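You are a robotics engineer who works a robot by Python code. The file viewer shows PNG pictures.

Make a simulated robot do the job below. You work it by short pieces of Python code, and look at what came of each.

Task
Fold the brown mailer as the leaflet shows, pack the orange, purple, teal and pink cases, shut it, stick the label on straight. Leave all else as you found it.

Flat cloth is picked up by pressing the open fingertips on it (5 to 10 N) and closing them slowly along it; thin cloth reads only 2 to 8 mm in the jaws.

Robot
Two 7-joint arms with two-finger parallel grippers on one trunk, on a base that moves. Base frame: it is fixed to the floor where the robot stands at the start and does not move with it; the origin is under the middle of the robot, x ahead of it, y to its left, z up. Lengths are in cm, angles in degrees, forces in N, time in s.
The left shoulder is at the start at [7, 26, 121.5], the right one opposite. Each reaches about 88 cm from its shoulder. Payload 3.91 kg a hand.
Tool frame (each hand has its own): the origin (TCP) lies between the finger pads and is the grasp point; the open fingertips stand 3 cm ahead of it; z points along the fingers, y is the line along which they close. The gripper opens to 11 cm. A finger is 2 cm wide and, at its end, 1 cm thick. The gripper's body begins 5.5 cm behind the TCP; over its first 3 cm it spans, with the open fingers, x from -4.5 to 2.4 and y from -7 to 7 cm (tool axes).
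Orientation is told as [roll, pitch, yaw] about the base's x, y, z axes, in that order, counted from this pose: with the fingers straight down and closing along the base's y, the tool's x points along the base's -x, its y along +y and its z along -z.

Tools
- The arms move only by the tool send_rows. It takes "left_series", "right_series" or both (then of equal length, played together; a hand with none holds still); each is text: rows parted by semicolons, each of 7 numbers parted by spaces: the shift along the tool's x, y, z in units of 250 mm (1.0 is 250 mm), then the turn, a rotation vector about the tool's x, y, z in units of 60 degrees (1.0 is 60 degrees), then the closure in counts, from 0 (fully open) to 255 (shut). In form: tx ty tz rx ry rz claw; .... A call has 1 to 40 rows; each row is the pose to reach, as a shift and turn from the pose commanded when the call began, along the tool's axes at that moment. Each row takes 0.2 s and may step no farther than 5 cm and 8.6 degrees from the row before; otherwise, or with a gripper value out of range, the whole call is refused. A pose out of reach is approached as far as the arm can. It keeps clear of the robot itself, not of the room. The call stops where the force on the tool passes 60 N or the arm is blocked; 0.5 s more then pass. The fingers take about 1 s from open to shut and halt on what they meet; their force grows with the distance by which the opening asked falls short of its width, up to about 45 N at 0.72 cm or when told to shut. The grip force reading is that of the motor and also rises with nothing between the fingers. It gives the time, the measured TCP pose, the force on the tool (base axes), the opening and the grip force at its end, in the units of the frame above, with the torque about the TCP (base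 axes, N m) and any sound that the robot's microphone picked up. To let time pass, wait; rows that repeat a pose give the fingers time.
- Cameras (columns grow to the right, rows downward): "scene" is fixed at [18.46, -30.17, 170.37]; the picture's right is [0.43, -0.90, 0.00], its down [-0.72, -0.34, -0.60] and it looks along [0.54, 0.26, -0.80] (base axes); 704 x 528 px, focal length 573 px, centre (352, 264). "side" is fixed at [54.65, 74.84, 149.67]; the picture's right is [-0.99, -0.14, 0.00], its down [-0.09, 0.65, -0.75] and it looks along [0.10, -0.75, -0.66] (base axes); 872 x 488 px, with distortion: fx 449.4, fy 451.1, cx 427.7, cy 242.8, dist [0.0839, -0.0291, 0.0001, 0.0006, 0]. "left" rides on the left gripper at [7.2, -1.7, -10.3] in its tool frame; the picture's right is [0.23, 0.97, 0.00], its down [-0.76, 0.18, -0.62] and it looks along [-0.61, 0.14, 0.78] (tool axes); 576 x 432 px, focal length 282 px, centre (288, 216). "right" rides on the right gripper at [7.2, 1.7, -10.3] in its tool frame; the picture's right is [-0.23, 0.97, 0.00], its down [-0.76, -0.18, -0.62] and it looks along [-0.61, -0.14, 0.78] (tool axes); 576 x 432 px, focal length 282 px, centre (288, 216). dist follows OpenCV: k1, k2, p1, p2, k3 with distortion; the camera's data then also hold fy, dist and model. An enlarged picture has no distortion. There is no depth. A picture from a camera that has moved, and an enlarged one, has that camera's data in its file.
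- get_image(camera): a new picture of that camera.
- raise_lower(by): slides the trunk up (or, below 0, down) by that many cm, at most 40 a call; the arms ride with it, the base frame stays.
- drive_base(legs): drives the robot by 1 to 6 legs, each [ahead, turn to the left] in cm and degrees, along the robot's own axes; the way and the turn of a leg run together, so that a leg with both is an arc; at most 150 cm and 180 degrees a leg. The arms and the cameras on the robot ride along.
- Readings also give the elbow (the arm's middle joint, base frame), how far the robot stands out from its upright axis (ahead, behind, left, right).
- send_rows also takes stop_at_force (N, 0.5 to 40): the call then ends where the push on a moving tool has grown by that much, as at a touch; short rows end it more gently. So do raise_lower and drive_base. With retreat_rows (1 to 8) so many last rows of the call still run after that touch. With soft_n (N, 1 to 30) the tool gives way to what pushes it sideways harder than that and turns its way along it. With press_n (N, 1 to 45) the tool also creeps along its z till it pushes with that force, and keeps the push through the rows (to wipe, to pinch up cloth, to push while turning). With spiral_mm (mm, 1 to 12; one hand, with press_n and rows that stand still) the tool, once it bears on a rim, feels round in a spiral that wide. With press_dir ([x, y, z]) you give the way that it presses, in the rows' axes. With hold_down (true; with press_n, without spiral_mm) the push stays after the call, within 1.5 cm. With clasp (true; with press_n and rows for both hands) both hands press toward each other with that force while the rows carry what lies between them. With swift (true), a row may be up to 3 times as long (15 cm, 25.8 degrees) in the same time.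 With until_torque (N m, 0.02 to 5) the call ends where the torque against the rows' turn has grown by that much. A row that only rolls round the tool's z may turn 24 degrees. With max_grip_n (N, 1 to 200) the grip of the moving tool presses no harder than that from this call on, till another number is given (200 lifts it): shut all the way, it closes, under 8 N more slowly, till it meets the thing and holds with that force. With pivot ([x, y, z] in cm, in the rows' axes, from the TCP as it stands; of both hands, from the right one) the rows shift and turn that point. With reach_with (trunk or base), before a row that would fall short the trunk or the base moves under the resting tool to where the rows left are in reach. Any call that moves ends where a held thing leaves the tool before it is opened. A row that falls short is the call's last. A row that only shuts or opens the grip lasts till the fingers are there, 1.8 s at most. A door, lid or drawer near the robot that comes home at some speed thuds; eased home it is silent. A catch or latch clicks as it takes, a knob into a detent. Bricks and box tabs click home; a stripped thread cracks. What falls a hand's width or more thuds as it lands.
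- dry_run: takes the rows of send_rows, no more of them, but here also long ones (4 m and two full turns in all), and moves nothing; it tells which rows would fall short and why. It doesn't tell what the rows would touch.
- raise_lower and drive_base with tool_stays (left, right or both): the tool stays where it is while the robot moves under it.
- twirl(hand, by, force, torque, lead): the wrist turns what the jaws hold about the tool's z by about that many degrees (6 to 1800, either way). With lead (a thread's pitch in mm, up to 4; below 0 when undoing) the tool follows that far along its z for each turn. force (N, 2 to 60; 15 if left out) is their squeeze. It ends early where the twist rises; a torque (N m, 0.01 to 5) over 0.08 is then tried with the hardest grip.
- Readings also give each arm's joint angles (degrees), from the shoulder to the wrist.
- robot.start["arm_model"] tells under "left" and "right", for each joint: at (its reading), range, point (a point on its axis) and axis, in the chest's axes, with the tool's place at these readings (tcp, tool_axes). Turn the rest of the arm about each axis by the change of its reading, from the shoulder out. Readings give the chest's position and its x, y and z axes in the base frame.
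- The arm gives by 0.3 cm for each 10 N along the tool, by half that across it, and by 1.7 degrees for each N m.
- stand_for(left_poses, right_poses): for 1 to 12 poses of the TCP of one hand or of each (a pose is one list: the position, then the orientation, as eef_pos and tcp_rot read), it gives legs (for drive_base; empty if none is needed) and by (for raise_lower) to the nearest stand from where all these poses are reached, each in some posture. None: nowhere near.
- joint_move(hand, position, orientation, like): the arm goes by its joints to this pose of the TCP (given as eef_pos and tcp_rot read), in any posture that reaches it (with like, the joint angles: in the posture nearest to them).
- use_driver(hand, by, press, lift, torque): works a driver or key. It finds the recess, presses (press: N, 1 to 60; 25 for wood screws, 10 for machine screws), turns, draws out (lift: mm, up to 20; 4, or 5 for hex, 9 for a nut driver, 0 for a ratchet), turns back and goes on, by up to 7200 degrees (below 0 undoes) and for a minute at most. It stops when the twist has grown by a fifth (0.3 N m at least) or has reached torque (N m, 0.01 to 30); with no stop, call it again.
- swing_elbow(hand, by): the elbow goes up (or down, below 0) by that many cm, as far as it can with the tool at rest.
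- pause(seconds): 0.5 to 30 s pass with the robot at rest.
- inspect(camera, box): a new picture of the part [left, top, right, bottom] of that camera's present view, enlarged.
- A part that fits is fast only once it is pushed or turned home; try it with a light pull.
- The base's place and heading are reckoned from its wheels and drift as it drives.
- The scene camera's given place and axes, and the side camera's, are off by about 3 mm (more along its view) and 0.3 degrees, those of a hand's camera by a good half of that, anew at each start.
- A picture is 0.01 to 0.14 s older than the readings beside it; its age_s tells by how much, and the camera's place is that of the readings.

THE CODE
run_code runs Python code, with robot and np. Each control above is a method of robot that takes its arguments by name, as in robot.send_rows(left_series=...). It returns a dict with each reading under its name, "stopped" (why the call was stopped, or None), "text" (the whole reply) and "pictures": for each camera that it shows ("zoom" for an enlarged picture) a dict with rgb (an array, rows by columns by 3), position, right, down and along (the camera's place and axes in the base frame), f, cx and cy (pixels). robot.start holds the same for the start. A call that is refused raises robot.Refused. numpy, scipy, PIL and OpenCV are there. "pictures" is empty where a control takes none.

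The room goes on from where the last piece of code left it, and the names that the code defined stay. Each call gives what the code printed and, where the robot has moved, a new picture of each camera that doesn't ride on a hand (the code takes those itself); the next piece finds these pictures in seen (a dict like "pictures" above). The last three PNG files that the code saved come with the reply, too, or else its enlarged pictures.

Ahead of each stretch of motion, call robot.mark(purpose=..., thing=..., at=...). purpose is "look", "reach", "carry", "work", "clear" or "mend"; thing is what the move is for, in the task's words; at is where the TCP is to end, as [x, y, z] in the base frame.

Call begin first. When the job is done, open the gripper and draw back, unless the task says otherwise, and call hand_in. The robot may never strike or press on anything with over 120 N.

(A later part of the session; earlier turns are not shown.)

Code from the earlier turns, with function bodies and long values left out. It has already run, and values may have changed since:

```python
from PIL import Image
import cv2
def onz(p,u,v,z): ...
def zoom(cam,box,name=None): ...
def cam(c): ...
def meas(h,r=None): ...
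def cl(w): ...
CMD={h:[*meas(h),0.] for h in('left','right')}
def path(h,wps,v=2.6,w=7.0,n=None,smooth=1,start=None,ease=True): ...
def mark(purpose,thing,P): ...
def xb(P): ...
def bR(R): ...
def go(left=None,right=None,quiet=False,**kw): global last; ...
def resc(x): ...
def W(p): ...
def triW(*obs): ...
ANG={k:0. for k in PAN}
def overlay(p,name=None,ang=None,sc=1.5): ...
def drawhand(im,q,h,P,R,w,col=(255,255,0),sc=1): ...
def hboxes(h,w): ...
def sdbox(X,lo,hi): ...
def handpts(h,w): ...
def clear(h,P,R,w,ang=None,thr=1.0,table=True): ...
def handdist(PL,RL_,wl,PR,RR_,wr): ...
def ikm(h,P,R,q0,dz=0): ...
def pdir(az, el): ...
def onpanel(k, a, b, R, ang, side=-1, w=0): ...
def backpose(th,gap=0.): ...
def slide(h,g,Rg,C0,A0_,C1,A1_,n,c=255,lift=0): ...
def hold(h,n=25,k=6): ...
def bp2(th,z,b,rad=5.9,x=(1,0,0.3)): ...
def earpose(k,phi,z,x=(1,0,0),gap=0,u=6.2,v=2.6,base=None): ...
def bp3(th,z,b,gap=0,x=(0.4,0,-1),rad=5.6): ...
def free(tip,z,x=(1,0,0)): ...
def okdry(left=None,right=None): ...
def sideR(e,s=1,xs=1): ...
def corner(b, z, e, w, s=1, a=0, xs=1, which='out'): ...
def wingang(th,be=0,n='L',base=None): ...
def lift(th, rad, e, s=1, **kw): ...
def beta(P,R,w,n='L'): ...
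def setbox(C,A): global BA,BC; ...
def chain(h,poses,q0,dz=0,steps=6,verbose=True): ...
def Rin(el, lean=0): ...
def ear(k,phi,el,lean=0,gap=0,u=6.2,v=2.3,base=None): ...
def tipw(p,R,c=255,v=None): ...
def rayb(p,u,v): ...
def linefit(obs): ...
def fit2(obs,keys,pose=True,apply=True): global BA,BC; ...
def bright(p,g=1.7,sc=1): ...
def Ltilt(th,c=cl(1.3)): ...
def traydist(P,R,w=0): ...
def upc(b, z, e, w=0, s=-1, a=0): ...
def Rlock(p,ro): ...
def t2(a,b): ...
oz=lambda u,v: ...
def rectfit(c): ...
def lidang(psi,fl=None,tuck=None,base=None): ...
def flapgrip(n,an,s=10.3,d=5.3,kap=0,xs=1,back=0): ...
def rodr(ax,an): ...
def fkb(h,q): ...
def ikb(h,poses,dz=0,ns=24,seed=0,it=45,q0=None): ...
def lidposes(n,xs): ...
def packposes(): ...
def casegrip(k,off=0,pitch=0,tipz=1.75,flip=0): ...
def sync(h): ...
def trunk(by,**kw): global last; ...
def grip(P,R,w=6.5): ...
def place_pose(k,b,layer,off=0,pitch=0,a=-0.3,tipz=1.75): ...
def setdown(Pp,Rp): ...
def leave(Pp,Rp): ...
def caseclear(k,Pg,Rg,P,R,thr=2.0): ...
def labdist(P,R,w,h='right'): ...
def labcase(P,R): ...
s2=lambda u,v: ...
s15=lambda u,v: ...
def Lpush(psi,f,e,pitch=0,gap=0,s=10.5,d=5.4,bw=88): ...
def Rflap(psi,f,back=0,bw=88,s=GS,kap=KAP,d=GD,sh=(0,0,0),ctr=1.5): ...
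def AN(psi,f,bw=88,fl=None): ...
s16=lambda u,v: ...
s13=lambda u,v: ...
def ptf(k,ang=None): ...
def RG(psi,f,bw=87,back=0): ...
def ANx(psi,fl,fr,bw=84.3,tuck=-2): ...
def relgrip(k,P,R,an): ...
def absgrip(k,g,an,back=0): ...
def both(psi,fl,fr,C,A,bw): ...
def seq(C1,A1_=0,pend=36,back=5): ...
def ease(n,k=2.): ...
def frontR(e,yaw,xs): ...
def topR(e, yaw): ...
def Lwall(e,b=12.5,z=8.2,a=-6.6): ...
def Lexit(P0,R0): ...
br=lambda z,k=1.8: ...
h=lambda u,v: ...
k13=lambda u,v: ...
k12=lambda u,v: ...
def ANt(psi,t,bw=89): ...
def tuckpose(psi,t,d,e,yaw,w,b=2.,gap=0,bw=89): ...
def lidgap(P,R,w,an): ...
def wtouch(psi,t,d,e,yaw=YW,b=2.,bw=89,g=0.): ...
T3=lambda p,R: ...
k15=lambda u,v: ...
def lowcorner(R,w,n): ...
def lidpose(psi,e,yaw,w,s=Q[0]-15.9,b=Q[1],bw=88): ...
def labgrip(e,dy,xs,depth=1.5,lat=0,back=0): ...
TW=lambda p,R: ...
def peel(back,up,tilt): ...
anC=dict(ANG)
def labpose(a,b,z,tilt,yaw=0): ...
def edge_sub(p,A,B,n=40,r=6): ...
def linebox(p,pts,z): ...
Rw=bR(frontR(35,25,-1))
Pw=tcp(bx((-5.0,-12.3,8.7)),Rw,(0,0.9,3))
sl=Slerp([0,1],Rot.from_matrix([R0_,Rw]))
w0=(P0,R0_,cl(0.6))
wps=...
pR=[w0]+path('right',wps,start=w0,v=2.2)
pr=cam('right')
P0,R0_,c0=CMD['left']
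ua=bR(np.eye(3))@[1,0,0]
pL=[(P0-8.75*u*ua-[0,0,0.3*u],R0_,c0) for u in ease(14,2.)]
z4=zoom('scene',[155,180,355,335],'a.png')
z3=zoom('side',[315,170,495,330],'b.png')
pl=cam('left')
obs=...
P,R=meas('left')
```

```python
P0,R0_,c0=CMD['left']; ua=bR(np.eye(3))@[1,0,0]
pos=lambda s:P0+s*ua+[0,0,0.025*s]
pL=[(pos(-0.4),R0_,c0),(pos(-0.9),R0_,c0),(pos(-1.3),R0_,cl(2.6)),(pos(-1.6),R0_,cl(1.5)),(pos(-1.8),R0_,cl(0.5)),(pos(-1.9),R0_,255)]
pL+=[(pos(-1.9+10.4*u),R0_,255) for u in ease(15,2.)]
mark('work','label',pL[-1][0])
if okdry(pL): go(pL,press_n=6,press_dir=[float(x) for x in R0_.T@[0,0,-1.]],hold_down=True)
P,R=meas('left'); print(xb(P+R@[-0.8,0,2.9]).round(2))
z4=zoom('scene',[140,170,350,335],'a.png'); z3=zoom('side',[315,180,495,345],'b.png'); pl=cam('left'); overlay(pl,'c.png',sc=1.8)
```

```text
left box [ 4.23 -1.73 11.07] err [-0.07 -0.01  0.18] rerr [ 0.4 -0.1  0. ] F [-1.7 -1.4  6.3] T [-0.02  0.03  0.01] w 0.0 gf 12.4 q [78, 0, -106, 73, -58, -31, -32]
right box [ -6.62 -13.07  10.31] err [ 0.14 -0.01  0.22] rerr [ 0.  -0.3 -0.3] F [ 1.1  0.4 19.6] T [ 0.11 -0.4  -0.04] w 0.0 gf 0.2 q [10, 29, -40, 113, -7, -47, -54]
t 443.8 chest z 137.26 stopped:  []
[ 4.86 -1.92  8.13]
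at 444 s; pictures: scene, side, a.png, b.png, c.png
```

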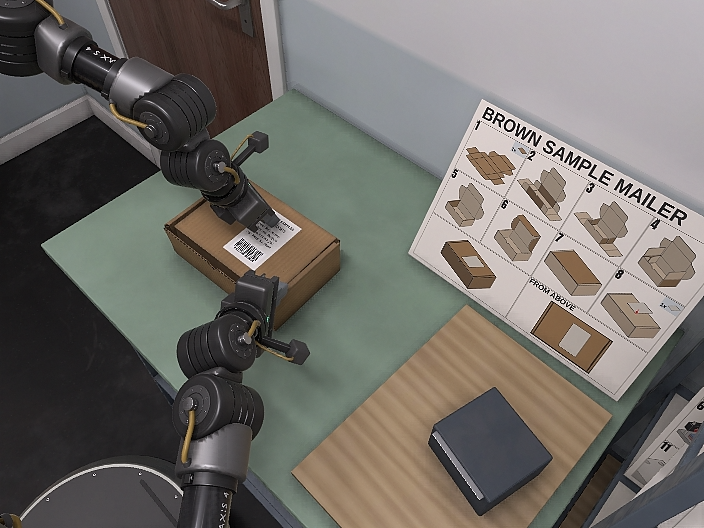

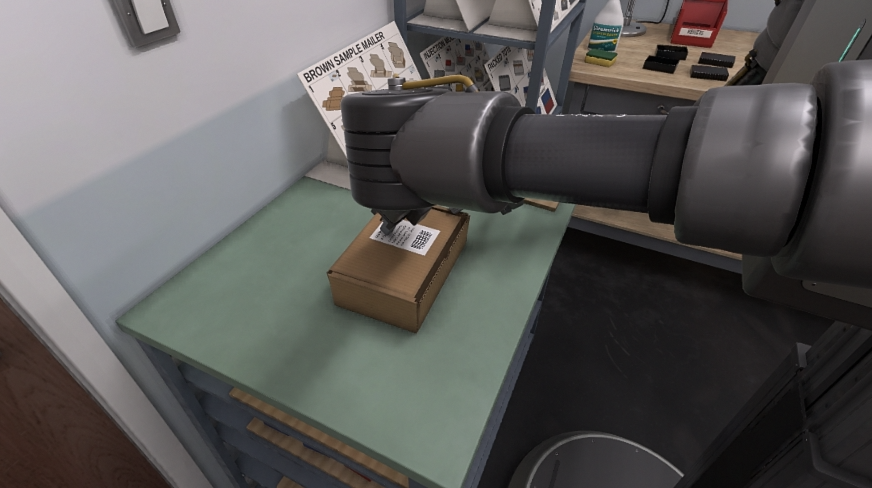

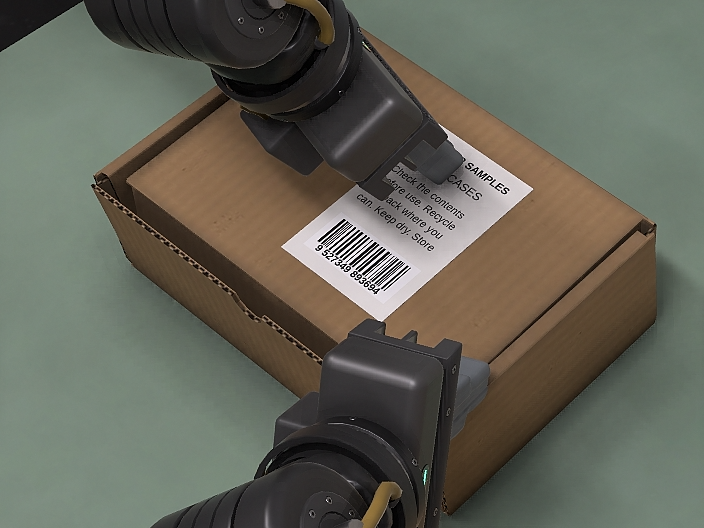

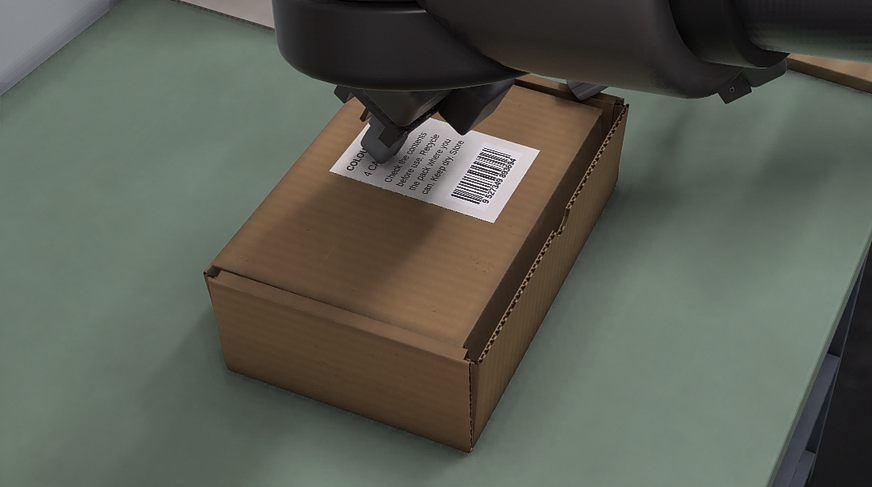

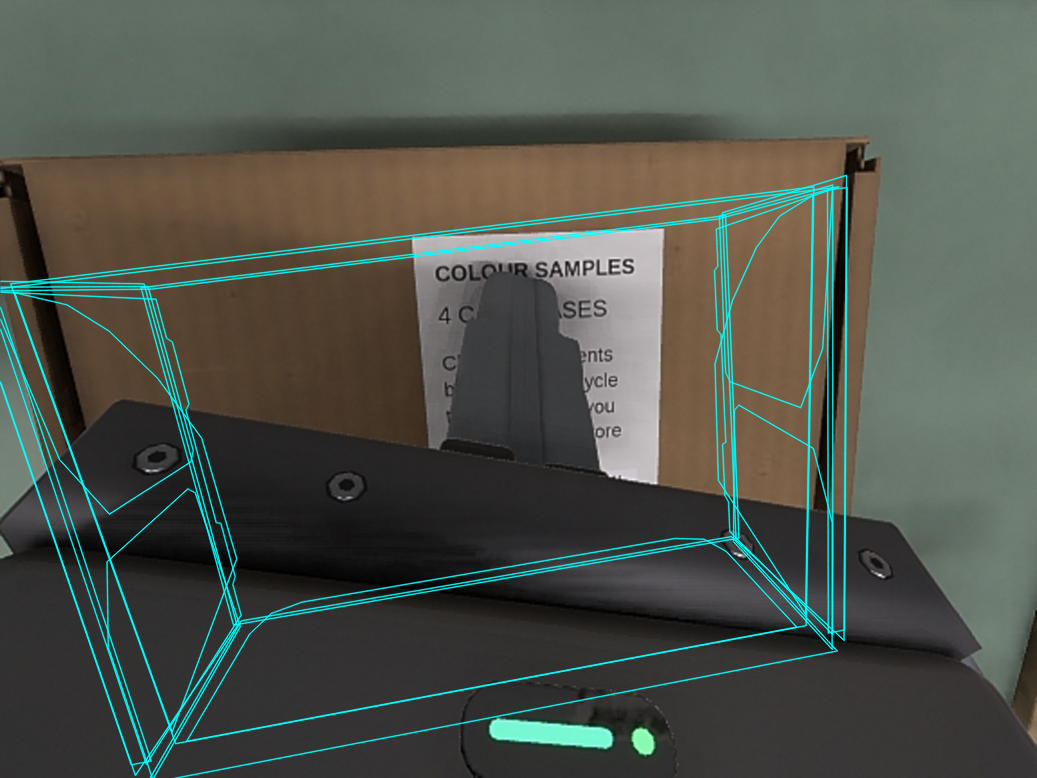

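```python
k18=lambda u,v:(u/1.8,v/1.8)
obs=[(z4,'outR',(8.25,-13.0,0.05),(657,318)),(z4,'outR',(8.25,-20.65,0.15),(655,229)),(z4,'front',(-15.9,12.5,0.15),(93,187)),(z4,'lid',(31.9,11.75,0.05),(127,180)),
(z4,'lid',(15.95,-11.75,0.05),(645,218)),(z4,'outR',(8.25,-13.0,0.05),(-8.25,-13.0,0.05),(455,508)),
(z3,'outL',(8.25,13.0,0.05),(228,368)),(z3,'outL',(-8.25,13.0,0.05),(471,451)),(z3,'outL',(8.25,20.65,0.15),(205,275)),(z3,'outL',(-8.25,20.65,0.05),(470,364)),(z3,'lid',(15.95,11.75,0.05),(211,264)),(z3,'lid',(31.9,-11.75,0.05),(603,112)),(z3,'front',(-15.9,-12.5,0.15),(627,107)),
(pl,'lid',(15.95,-11.75,0.05),k18(846,141)),(pl,'outR',(8.25,-20.65,0.15),k18(879,159))]
fit2(obs,['back','front','lid']); print('psi',180-ANG['back']-ANG['lid'])
P,R=meas('left'); print(xb(P+R@[-0.8,0,2.9]).round(2))
overlay(z3,'b.png',sc=1.4)
```

```text
{'back': 85.22, 'front': 84.59, 'lid': 97.46, 'a': 4.1, 'b': -0.81, 'rot': 3.43} res [0.03 0.16 0.09 0.1  0.21 0.06 0.16 0.11 0.37 0.19 0.05 0.15 0.27 0.25
 0.18]
psi -2.6792543104756135
[ 3.5  -1.11  8.13]
at 444 s; pictures: b.png
```

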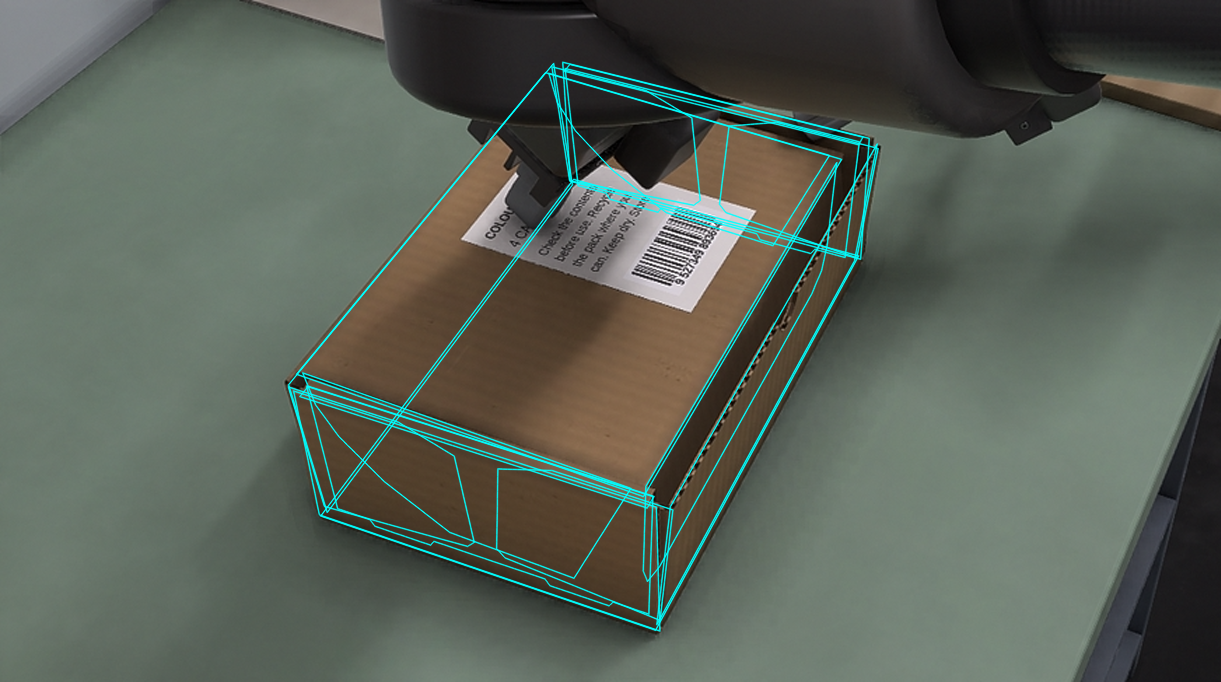

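```python
P0,R0_,c0=CMD['left']; ua=bR(np.eye(3))@[1,0,0]
pL=[(P0-1.25*u*ua,R0_,255) for u in ease(4,1.)]
mark('mend','lid of the brown mailer',pL[-1][0])
go(pL,press_n=6,press_dir=[float(x) for x in R0_.T@[0,0,-1.]],hold_down=True)
z4=zoom('scene',[140,170,350,335],'a.png'); z3=zoom('side',[315,180,495,345],'b.png'); pl=cam('left'); Image.fromarray(cv2.resize(br(pl,1.3),None,fx=1.8,fy=1.8,interpolation=cv2.INTER_CUBIC)).save('c.png')
```

```text
left box [ 1.89 -0.89 11.11] err [0.01 0.02 0.13] rerr [ 0.  -0.2  0.1] F [2.2 0.7 5.5] T [ 0.01 -0.11 -0.03] w 0.0 gf 12.8 q [78, 1, -105, 76, -58, -33, -30]
right box [ -7.02 -13.12  10.31] err [0.15 0.03 0.22] rerr [-0.  -0.1 -0.3] F [ 1.  -1.1 18.2] T [ 0.15 -0.34 -0.03] w 0.0 gf 0.1 q [10, 29, -40, 114, -8, -48, -53]
t 444.9 chest z 137.24 stopped:  []
at 445 s; pictures: scene, side, a.png, b.png, c.png
```

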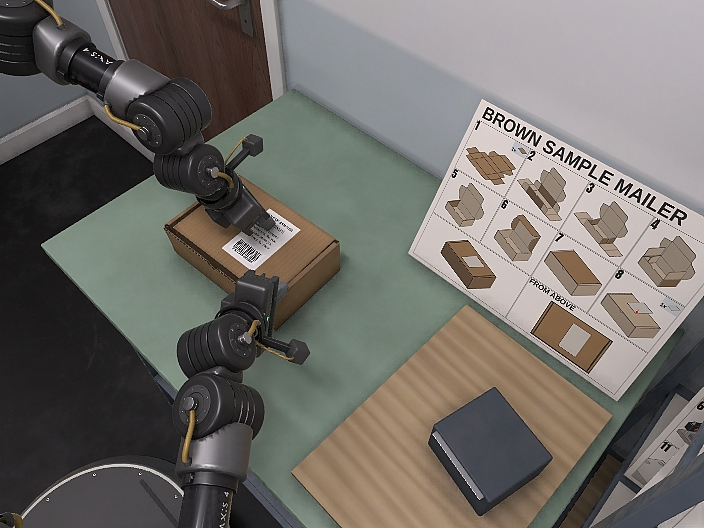

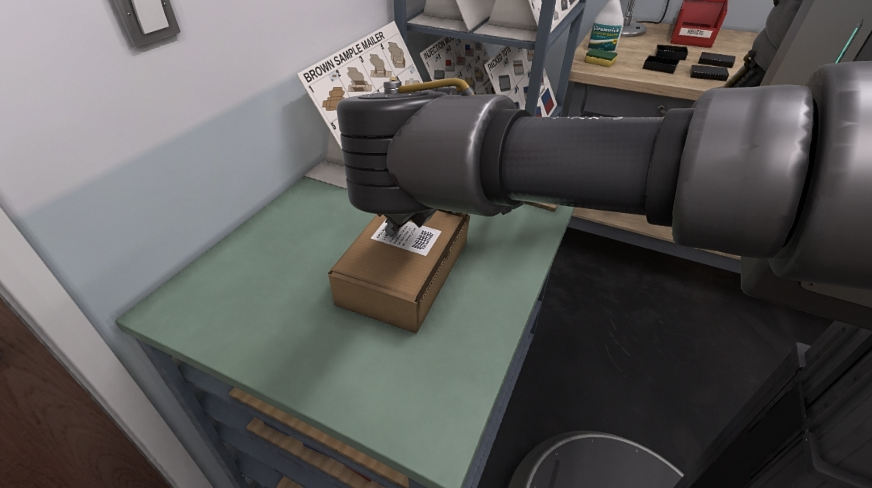

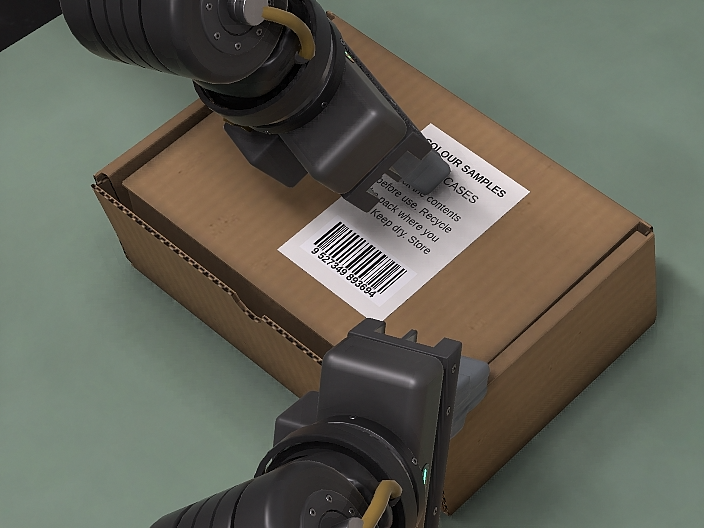

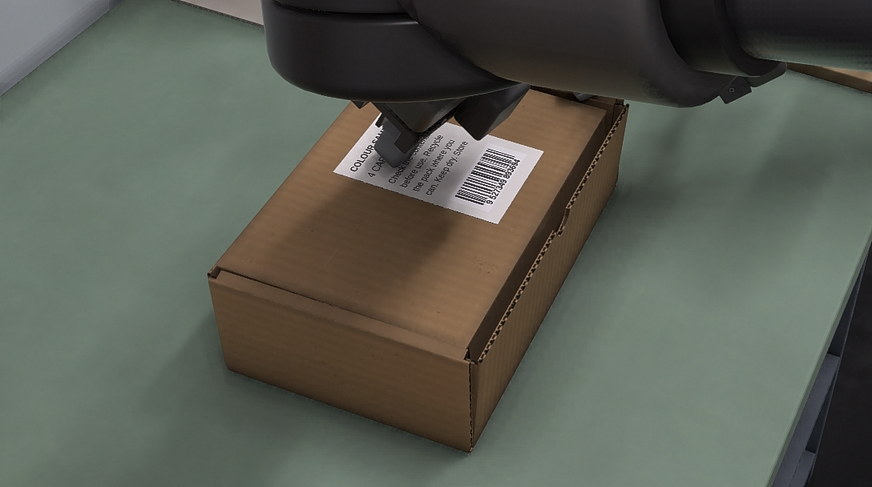

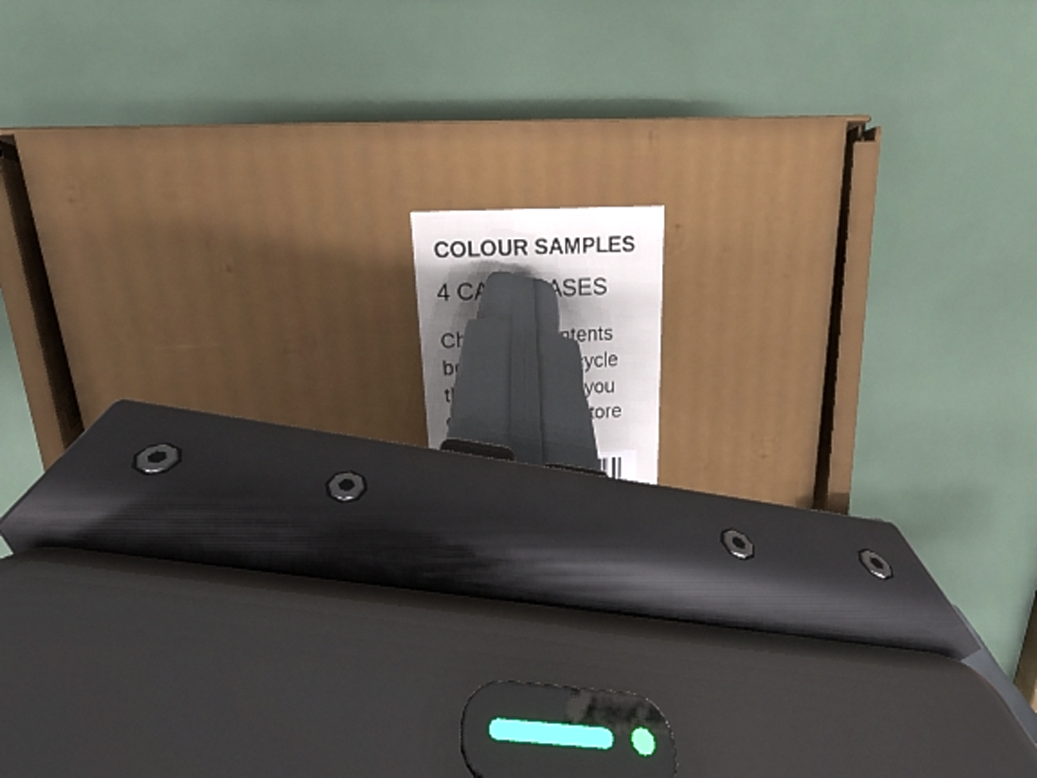

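```python
ANG['back']=86.8; ANG['lid']=180+2.4-86.8; anC=dict(ANG)
PL0,RL0,_=CMD['left']; PR0,RR0,_=CMD['right']
RLs=bR(topR(60,-14)); RRs=bR(frontR(33,18,-1))
wl=[(PL0+[0.2,0,1.5],RL0,255,0.9),(T3((9.8,-3.2,10.4),RLs),RLs,255),(T3((11.1,-3.8,9.0),RLs),RLs,255,1.2),(T3((11.0,-4,7.6),RLs),RLs,255,1.0)]
wr=[(PR0+[-0.3,0,1.6],RR0,255,0.9),(T3((-10.2,-9,10.6),RRs),RRs,255),(T3((-11.0,-5.5,8.2),RRs),RRs,255,1.6),(T3((-10.5,-4.3,6.7),RRs),RRs,255,1.0)]
pR=path('right',wr,v=2.0); pL=path('left',wl,v=2.0,n=len(pR))
for a,b in zip(pL,pR): print(xb(a[0]+3*a[1][:,2]).round(1),clear('left',a[0],a[1],0,anC,thr=0.8),xb(b[0]+3*b[1][:,2]).round(1),clear('right',b[0],b[1],0,anC,thr=0.8))
print(okdry(pL,pR))
```

```text
[ 3.3 -1.3  8.6] {'lid': (0.3, 'tip+')} [ -4.9 -12.2   8.8] {'lid': (0.4, 'tip+'), 'efR': (0.0, 'tip+'), 'outR': (-0.2, 'tip+'), 'topR': (-0.2, 'tip+'), 'inR': (-0.2, 'tip+'), 'flR': (0.4, 'tip+')}
[ 3.4 -1.3  9.1] {'lid': (0.8, 'tip+')} [ -5.1 -12.1   9.3] {'efR': (0.6, 'tip+'), 'outR': (0.4, 'tip+'), 'topR': (0.4, 'tip+'), 'inR': (0.4, 'tip+')}
[ 3.8 -1.4  9.6] {} [ -5.7 -11.8   9.9] {}
[ 4.9 -1.7  9.9] {} [ -6.9 -11.1  10.2] {}
[ 6.4 -2.2 10.1] {} [ -8.5 -10.1  10.4] {}
[ 8.  -2.6 10.2] {} [-9.7 -9.1 10.4] {}
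[ 9.4 -3.1 10.2] {} [-10.4  -7.9   9.8] {}
[10.3 -3.4  9.8] {} [-10.7  -6.7   9. ] {}
[10.8 -3.7  9.1] {} [-10.9  -5.6   8.2] {}
[11.  -3.9  8.4] {} [-10.8  -4.9   7.5] {}
[11.  -4.   7.9] {} [-10.6  -4.5   7. ] {}
[11.  -4.   7.6] {'back': (0.6, 'tip+'), 'lid': (0.6, 'tip+')} [-10.5  -4.3   6.7] {}
True
at 445 s; pictures: scene, side
```

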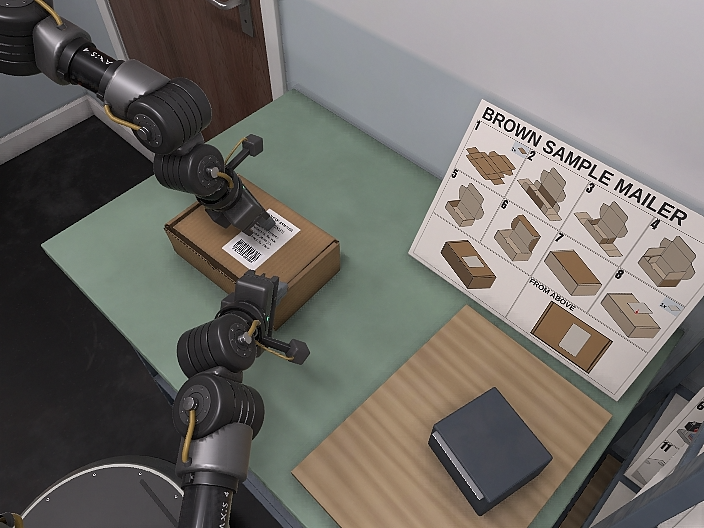

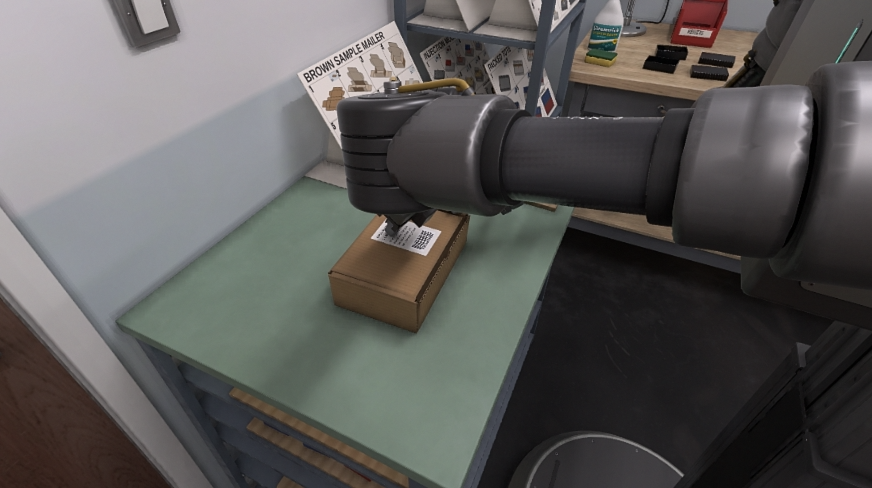

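```python
mark('mend','walls of the brown mailer',pR[-1][0])
go(pL,pR)
sync('left');sync('right')
z4=zoom('scene',[140,170,350,335]); z3=zoom('side',[315,180,495,345]); pl=cam('left'); pr=cam('right')
overlay(z4,'a.png',sc=1.3);overlay(z3,'b.png',sc=1.3)
Image.fromarray(np.hstack([overlay(pl,sc=1.3),overlay(pr,sc=1.3)])).save('c.png')
for h_ in('left','right'): P,R=meas(h_); print(xb(P+3*R[:,2]).round(2))
```

```text
left box [ 9.54 -3.74  9.92] err [-0.   -0.1  -0.28] rerr [ 0.1  0.1 -0.1] F [-0.  -0.9 -0.3] T [-0.03  0.   -0.02] w 0.0 gf 12.8 q [76, -8, -107, 49, -49, -22, -45]
right box [-12.92  -5.3    7.64] err [-0.01 -0.22 -0.69] rerr [-0.8  1.1  0.1] F [-0.8  0.1  0.5] T [ 0.05 -0.    0.01] w 0.0 gf 0.0 q [-1, 14, -48, 114, 28, -50, -89]
t 447.8 chest z 137.31 stopped:  []
[10.99 -4.1   7.32]
[-10.56  -4.54   5.95]
at 448 s; pictures: scene, side, a.png, b.png, c.png
```

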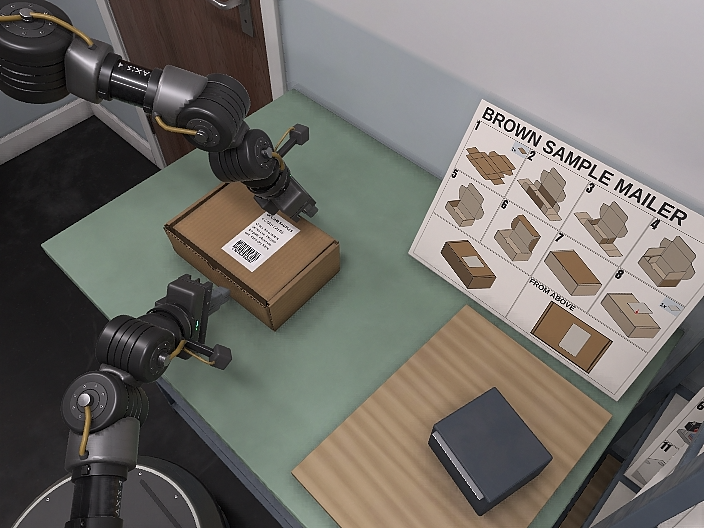

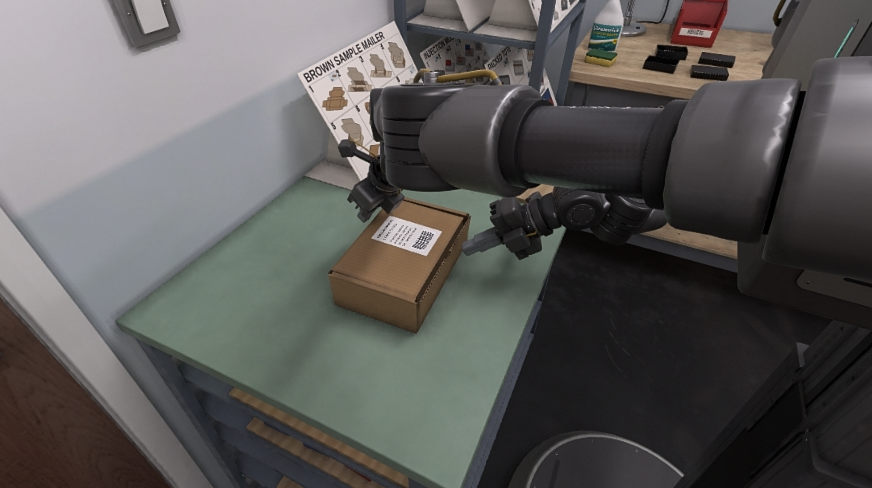

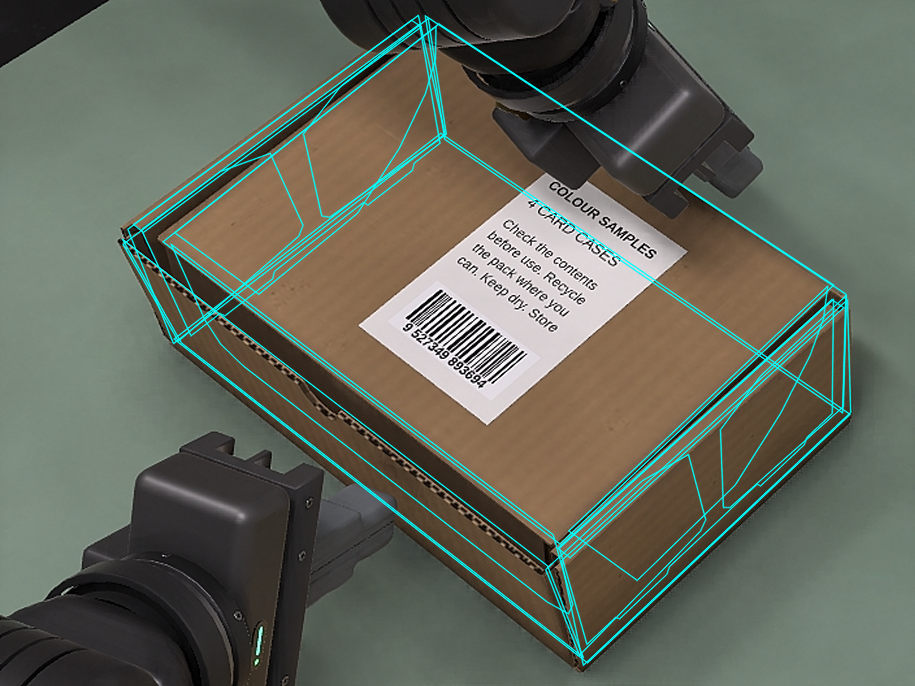

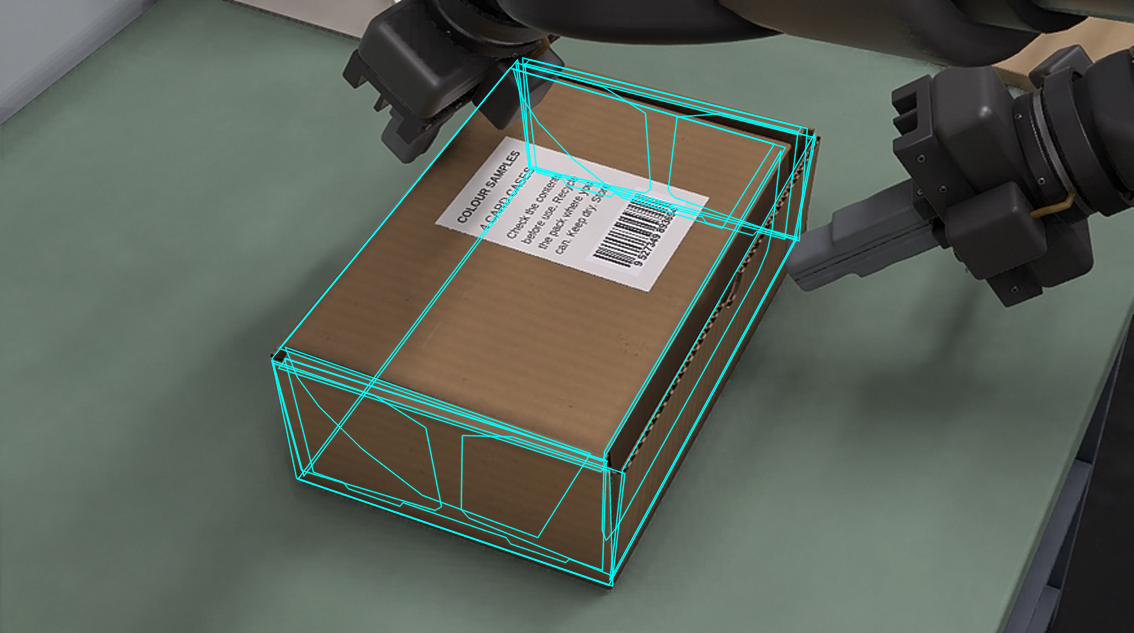

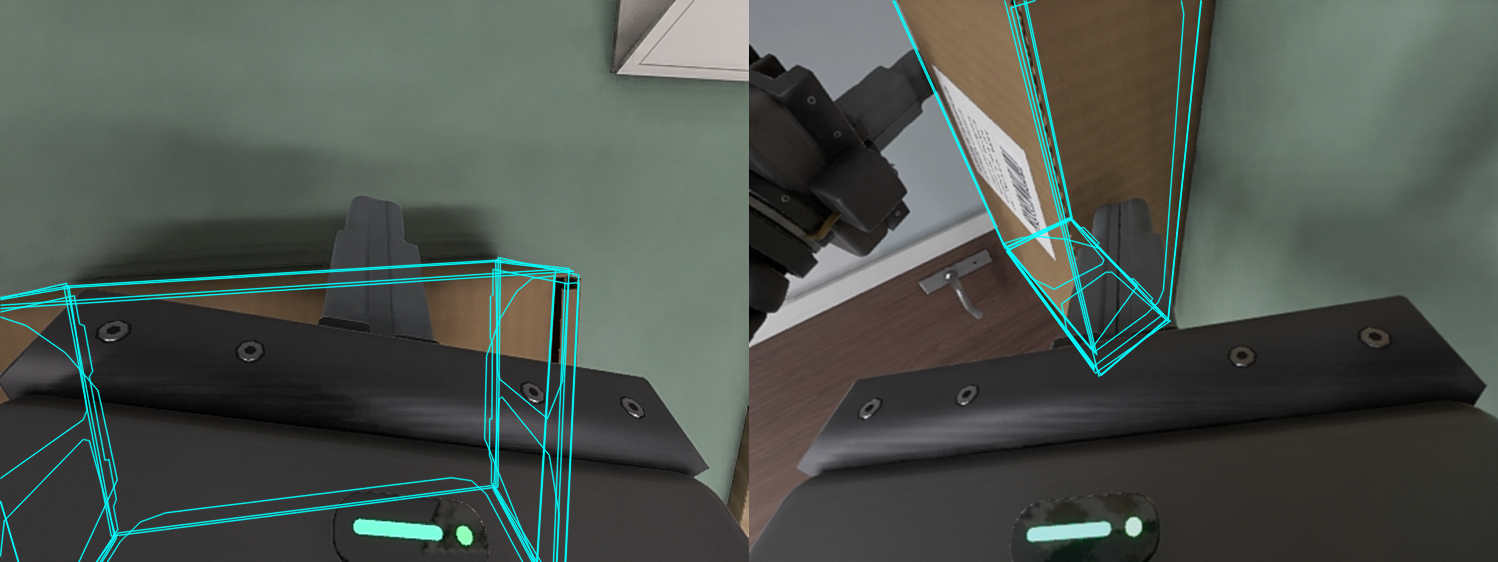

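```python
ua=bR(np.eye(3))@[1,0,0]
PL0,RL0,_=CMD['left']; PR0,RR0,_=CMD['right']
us=[0.2,0.42,0.58,0.7,0.8,0.88,0.95,1.0]
pL=[(PL0-1.3*u*ua,RL0,255) for u in us]; pR=[(PR0+1.9*u*ua+[0,0,0.55*min(1,u*2.3)],RR0,255) for u in us]
mark('mend','walls of the brown mailer',pR[-1][0])
go(pL,pR,stop_at_force=9)
z4=zoom('scene',[140,170,350,335],'a.png'); z3=zoom('side',[315,180,495,345],'b.png')
for h_ in('left','right'): P,R=meas(h_); print(xb(P+3*R[:,2]).round(2))
```

```text
left box [ 8.4  -3.64 10.06] err [0.16 0.11 0.14] rerr [-0.1 -0.3  0.1] F [4.6 0.8 1.4] T [-0.01 -0.07  0.01] w 0.0 gf 12.5 q [77, -6, -107, 54, -50, -25, -43]
right box [-11.24  -5.13   8.32] err [-0.24  0.15  0.13] rerr [-0.1  0.2 -0. ] F [-4.9 -0.2  0.3] T [0.01 0.03 0.01] w 0.0 gf 0.0 q [2, 13, -47, 113, 25, -52, -87]
t 449.6 chest z 137.31 stopped:  []
[ 9.87 -4.    7.47]
[-8.89 -4.37  6.62]
at 450 s; pictures: scene, side, a.png, b.png
```

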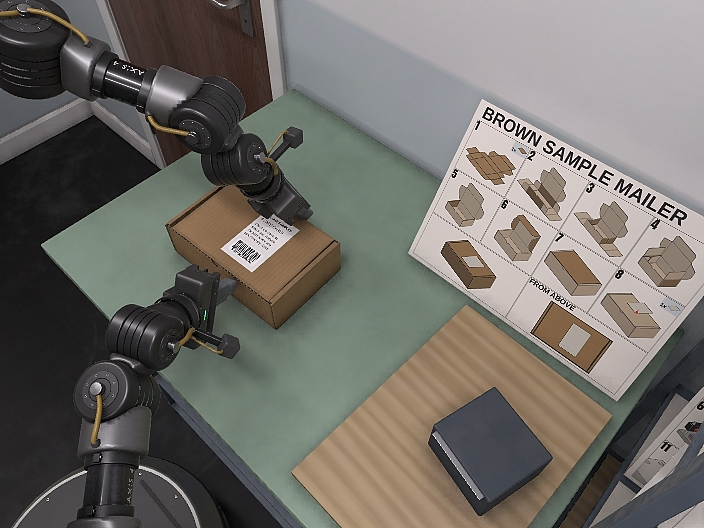

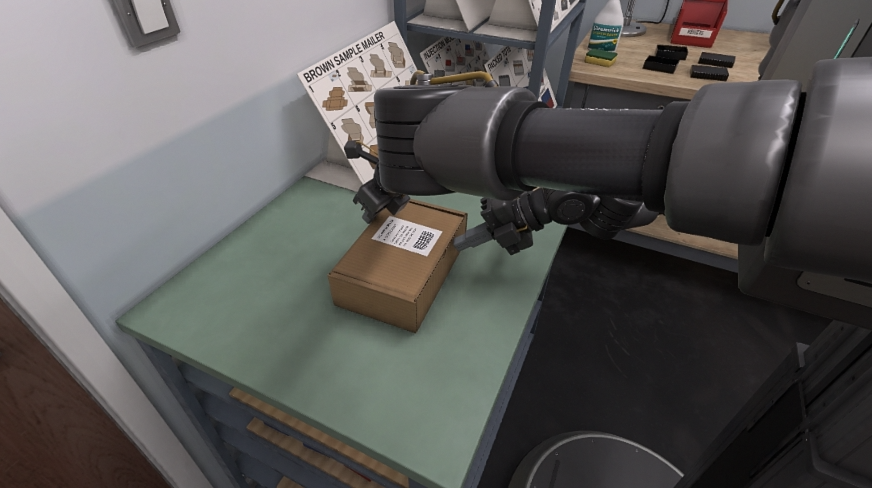

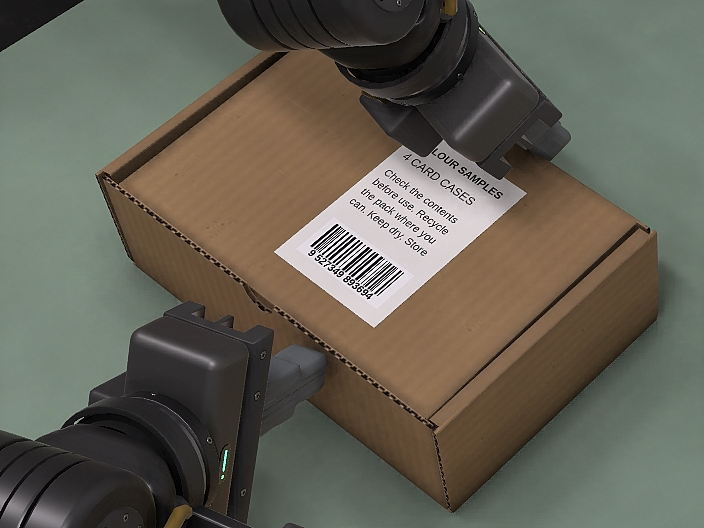

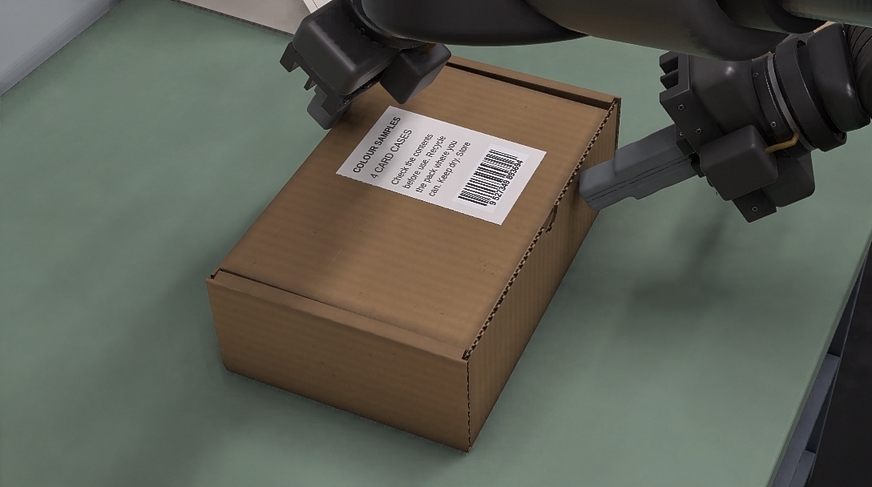

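```python
PL0,RL0,_=CMD['left']; PR0,RR0,_=CMD['right']
RLe=bR(topR(62,-30)); RRe=bR(frontR(42,18,-1))
wl=[(PL0+1.0*ua+[0,0,0.9],RL0,255,0.7),(PL0+0.6*ua+[0,1,4.5],RL0,230,1.8),(T3((4,12,19),RLe),RLe,60),(T3((-3,24,24),RLe),RLe,0)]
wr=[(PR0-1.3*ua,RR0,255,0.7),(PR0-4.0*ua+[0,-2,2.5],RR0,230,1.8),(T3((-15,-16,16),RRe),RRe,60),(T3((-16,-24,21),RRe),RRe,0)]
pL=path('left',wl,v=3.0); pR=path('right',wr,v=3.0,n=len(pL))
ANG['back']=89.5;ANG['lid']=92.7;ANG['front']=89.5; anC=dict(ANG)
for a,b in zip(pL,pR): print(xb(a[0]+3*a[1][:,2]).round(1),clear('left',a[0],a[1],11*(1-a[2]/255),anC,thr=1.5),xb(b[0]+3*b[1][:,2]).round(1),clear('right',b[0],b[1],11*(1-b[2]/255),anC,thr=1.5))
mark('clear','brown mailer',pR[-1][0])
if okdry(pL,pR): go(pL,pR)
z4=zoom('scene',[140,170,350,335],'a.png'); z3=zoom('side',[315,180,495,345],'b.png')
```

```text
[ 9.9 -4.1  7.5] {'back': (-0.1, 'tip+'), 'lid': (-0.1, 'tip+')} [-8.9 -4.5  6.5] {'front': (-0.1, 'tip-'), 'lid': (0.1, 'tip-'), 'tuck': (0.1, 'tip-')}
[10.2 -4.1  7.8] {'back': (0.4, 'tip+'), 'lid': (0.4, 'tip+')} [-9.2 -4.5  6.5] {'front': (0.2, 'tip-'), 'lid': (0.5, 'tip-'), 'tuck': (0.4, 'tip-')}
[10.5 -4.   8.6] {'back': (1.0, 'tip+'), 'lid': (1.0, 'tip+')} [-9.8 -4.6  6.6] {'front': (0.6, 'tip-'), 'lid': (1.0, 'tip-'), 'tuck': (1.0, 'tip-')}
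[10.5 -3.6 10.1] {} [-10.5  -5.    7. ] {'front': (1.3, 'tip-')}
[10.1 -2.6 11.7] {} [-11.4  -5.5   7.8] {}
[ 9.3 -0.6 13. ] {} [-12.2  -6.3   8.6] {}
[ 8.3  1.8 14.2] {} [-12.9  -7.5   9.7] {}
[ 7.2  4.3 15.4] {} [-13.4  -9.1  10.9] {}
[ 6.2  6.8 16.5] {} [-13.8 -10.9  12.2] {}
[ 5.1  9.3 17.7] {} [-14.2 -12.7  13.6] {}
[ 4.  11.8 18.9] {} [-14.6 -14.5  14.9] {}
[ 2.7 14.3 19.9] {} [-15.  -16.3  16.1] {}
[ 1.3 16.7 21. ] {} [-15.3 -18.2  17.4] {}
[-0.2 19.1 22. ] {} [-15.5 -20.1  18.6] {}
[-1.5 21.4 22.9] {} [-15.7 -22.   19.7] {}
[-2.5 23.1 23.6] {} [-15.9 -23.3  20.5] {}
[-3. 24. 24.] {} [-16. -24.  21.] {}
right hand would fall short: row 14, 15, 16, 17 (row 14: joint 4 at its end (1 is at the shoulder); short by 0.9 cm and 0.0 degrees; the last pose is in reach with the trunk moved by 5.0 cm; with reach_with the robot looks for a place from which the rows are in reach)
at 450 s; pictures: scene, side, a.png, b.png
```

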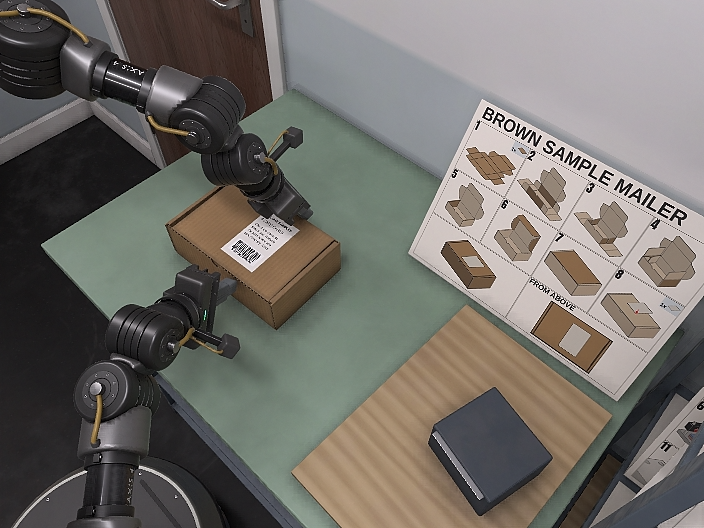

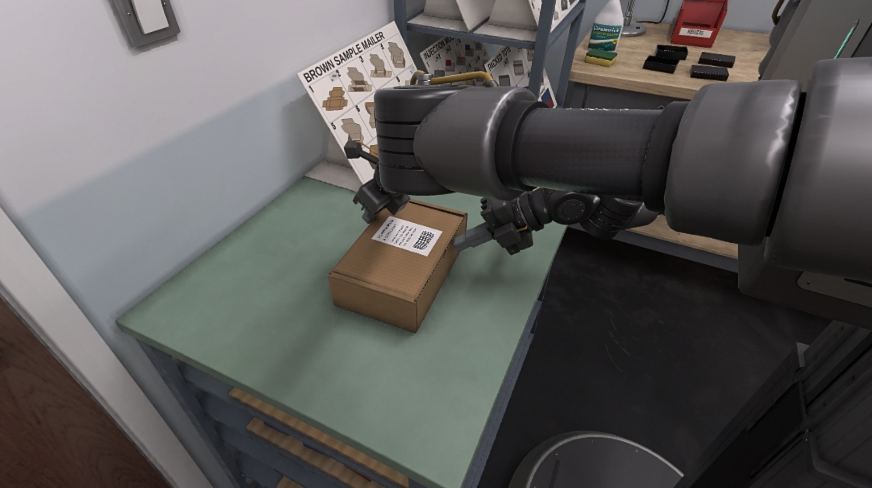

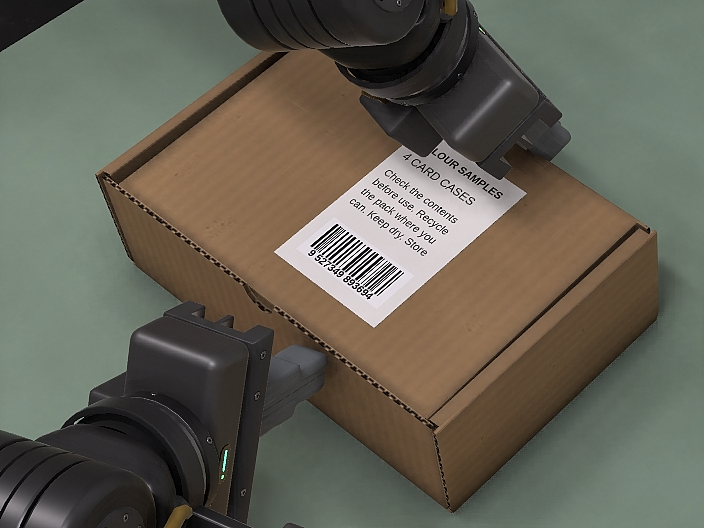

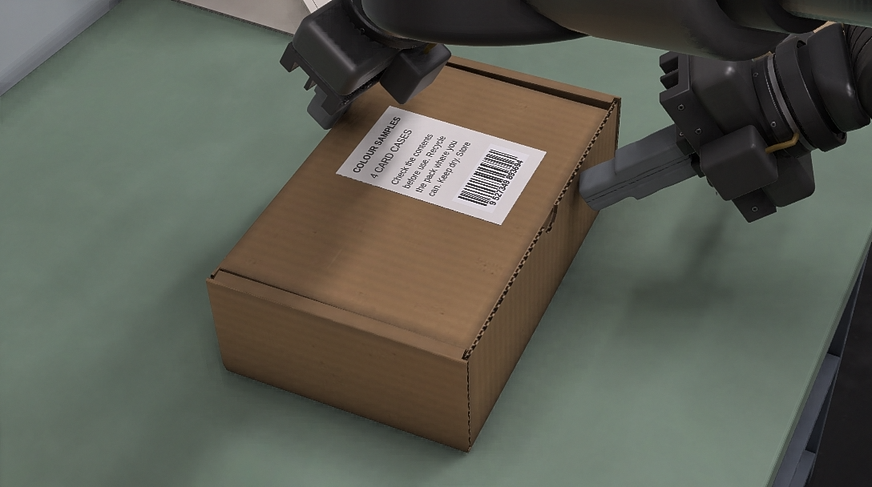

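```python
RRe=bR(frontR(33,25,-1))
wr=[(PR0-1.3*ua,RR0,255,0.7),(PR0-4.0*ua+[0,-2,2.0],RR0,230,1.8),(T3((-14,-17,13.5),RRe),RRe,60),(T3((-13,-29,17),RRe),RRe,0)]
pR=path('right',wr,v=3.0,n=len(pL))
print([clear('right',b[0],b[1],11*(1-b[2]/255),anC,thr=1.5) for b in pR[4:]])
mark('clear','brown mailer',pR[-1][0])
if okdry(pL,pR): go(pL,pR)
z4=zoom('scene',[140,170,350,335],'a.png'); z3=zoom('side',[315,180,495,345],'b.png')
```

```text
[{}, {}, {}, {}, {}, {}, {}, {}, {}, {}, {}, {}, {}]
left box [-4.31 24.71 26.7 ] err [-0.09  0.    0.05] rerr [-0.1 -0.3 -0. ] F [ 0.2  0.1 -0.3] T [ 0.02 -0.02 -0.01] w 10.84 gf 0.0 q [97, 48, -102, 125, -62, -21, -44]
right box [-15.26 -29.76  18.49] err [ 0.01  0.3  -0.14] rerr [0.2 0.1 0.1] F [ 0.9 -0.4 -0.3] T [-0.03 -0.04 -0.02] w 10.84 gf 0.0 q [6, 71, -42, 131, -5, -30, -27]
t 453.4 chest z 137.35 stopped:  []
at 453 s; pictures: scene, side, a.png, b.png
```

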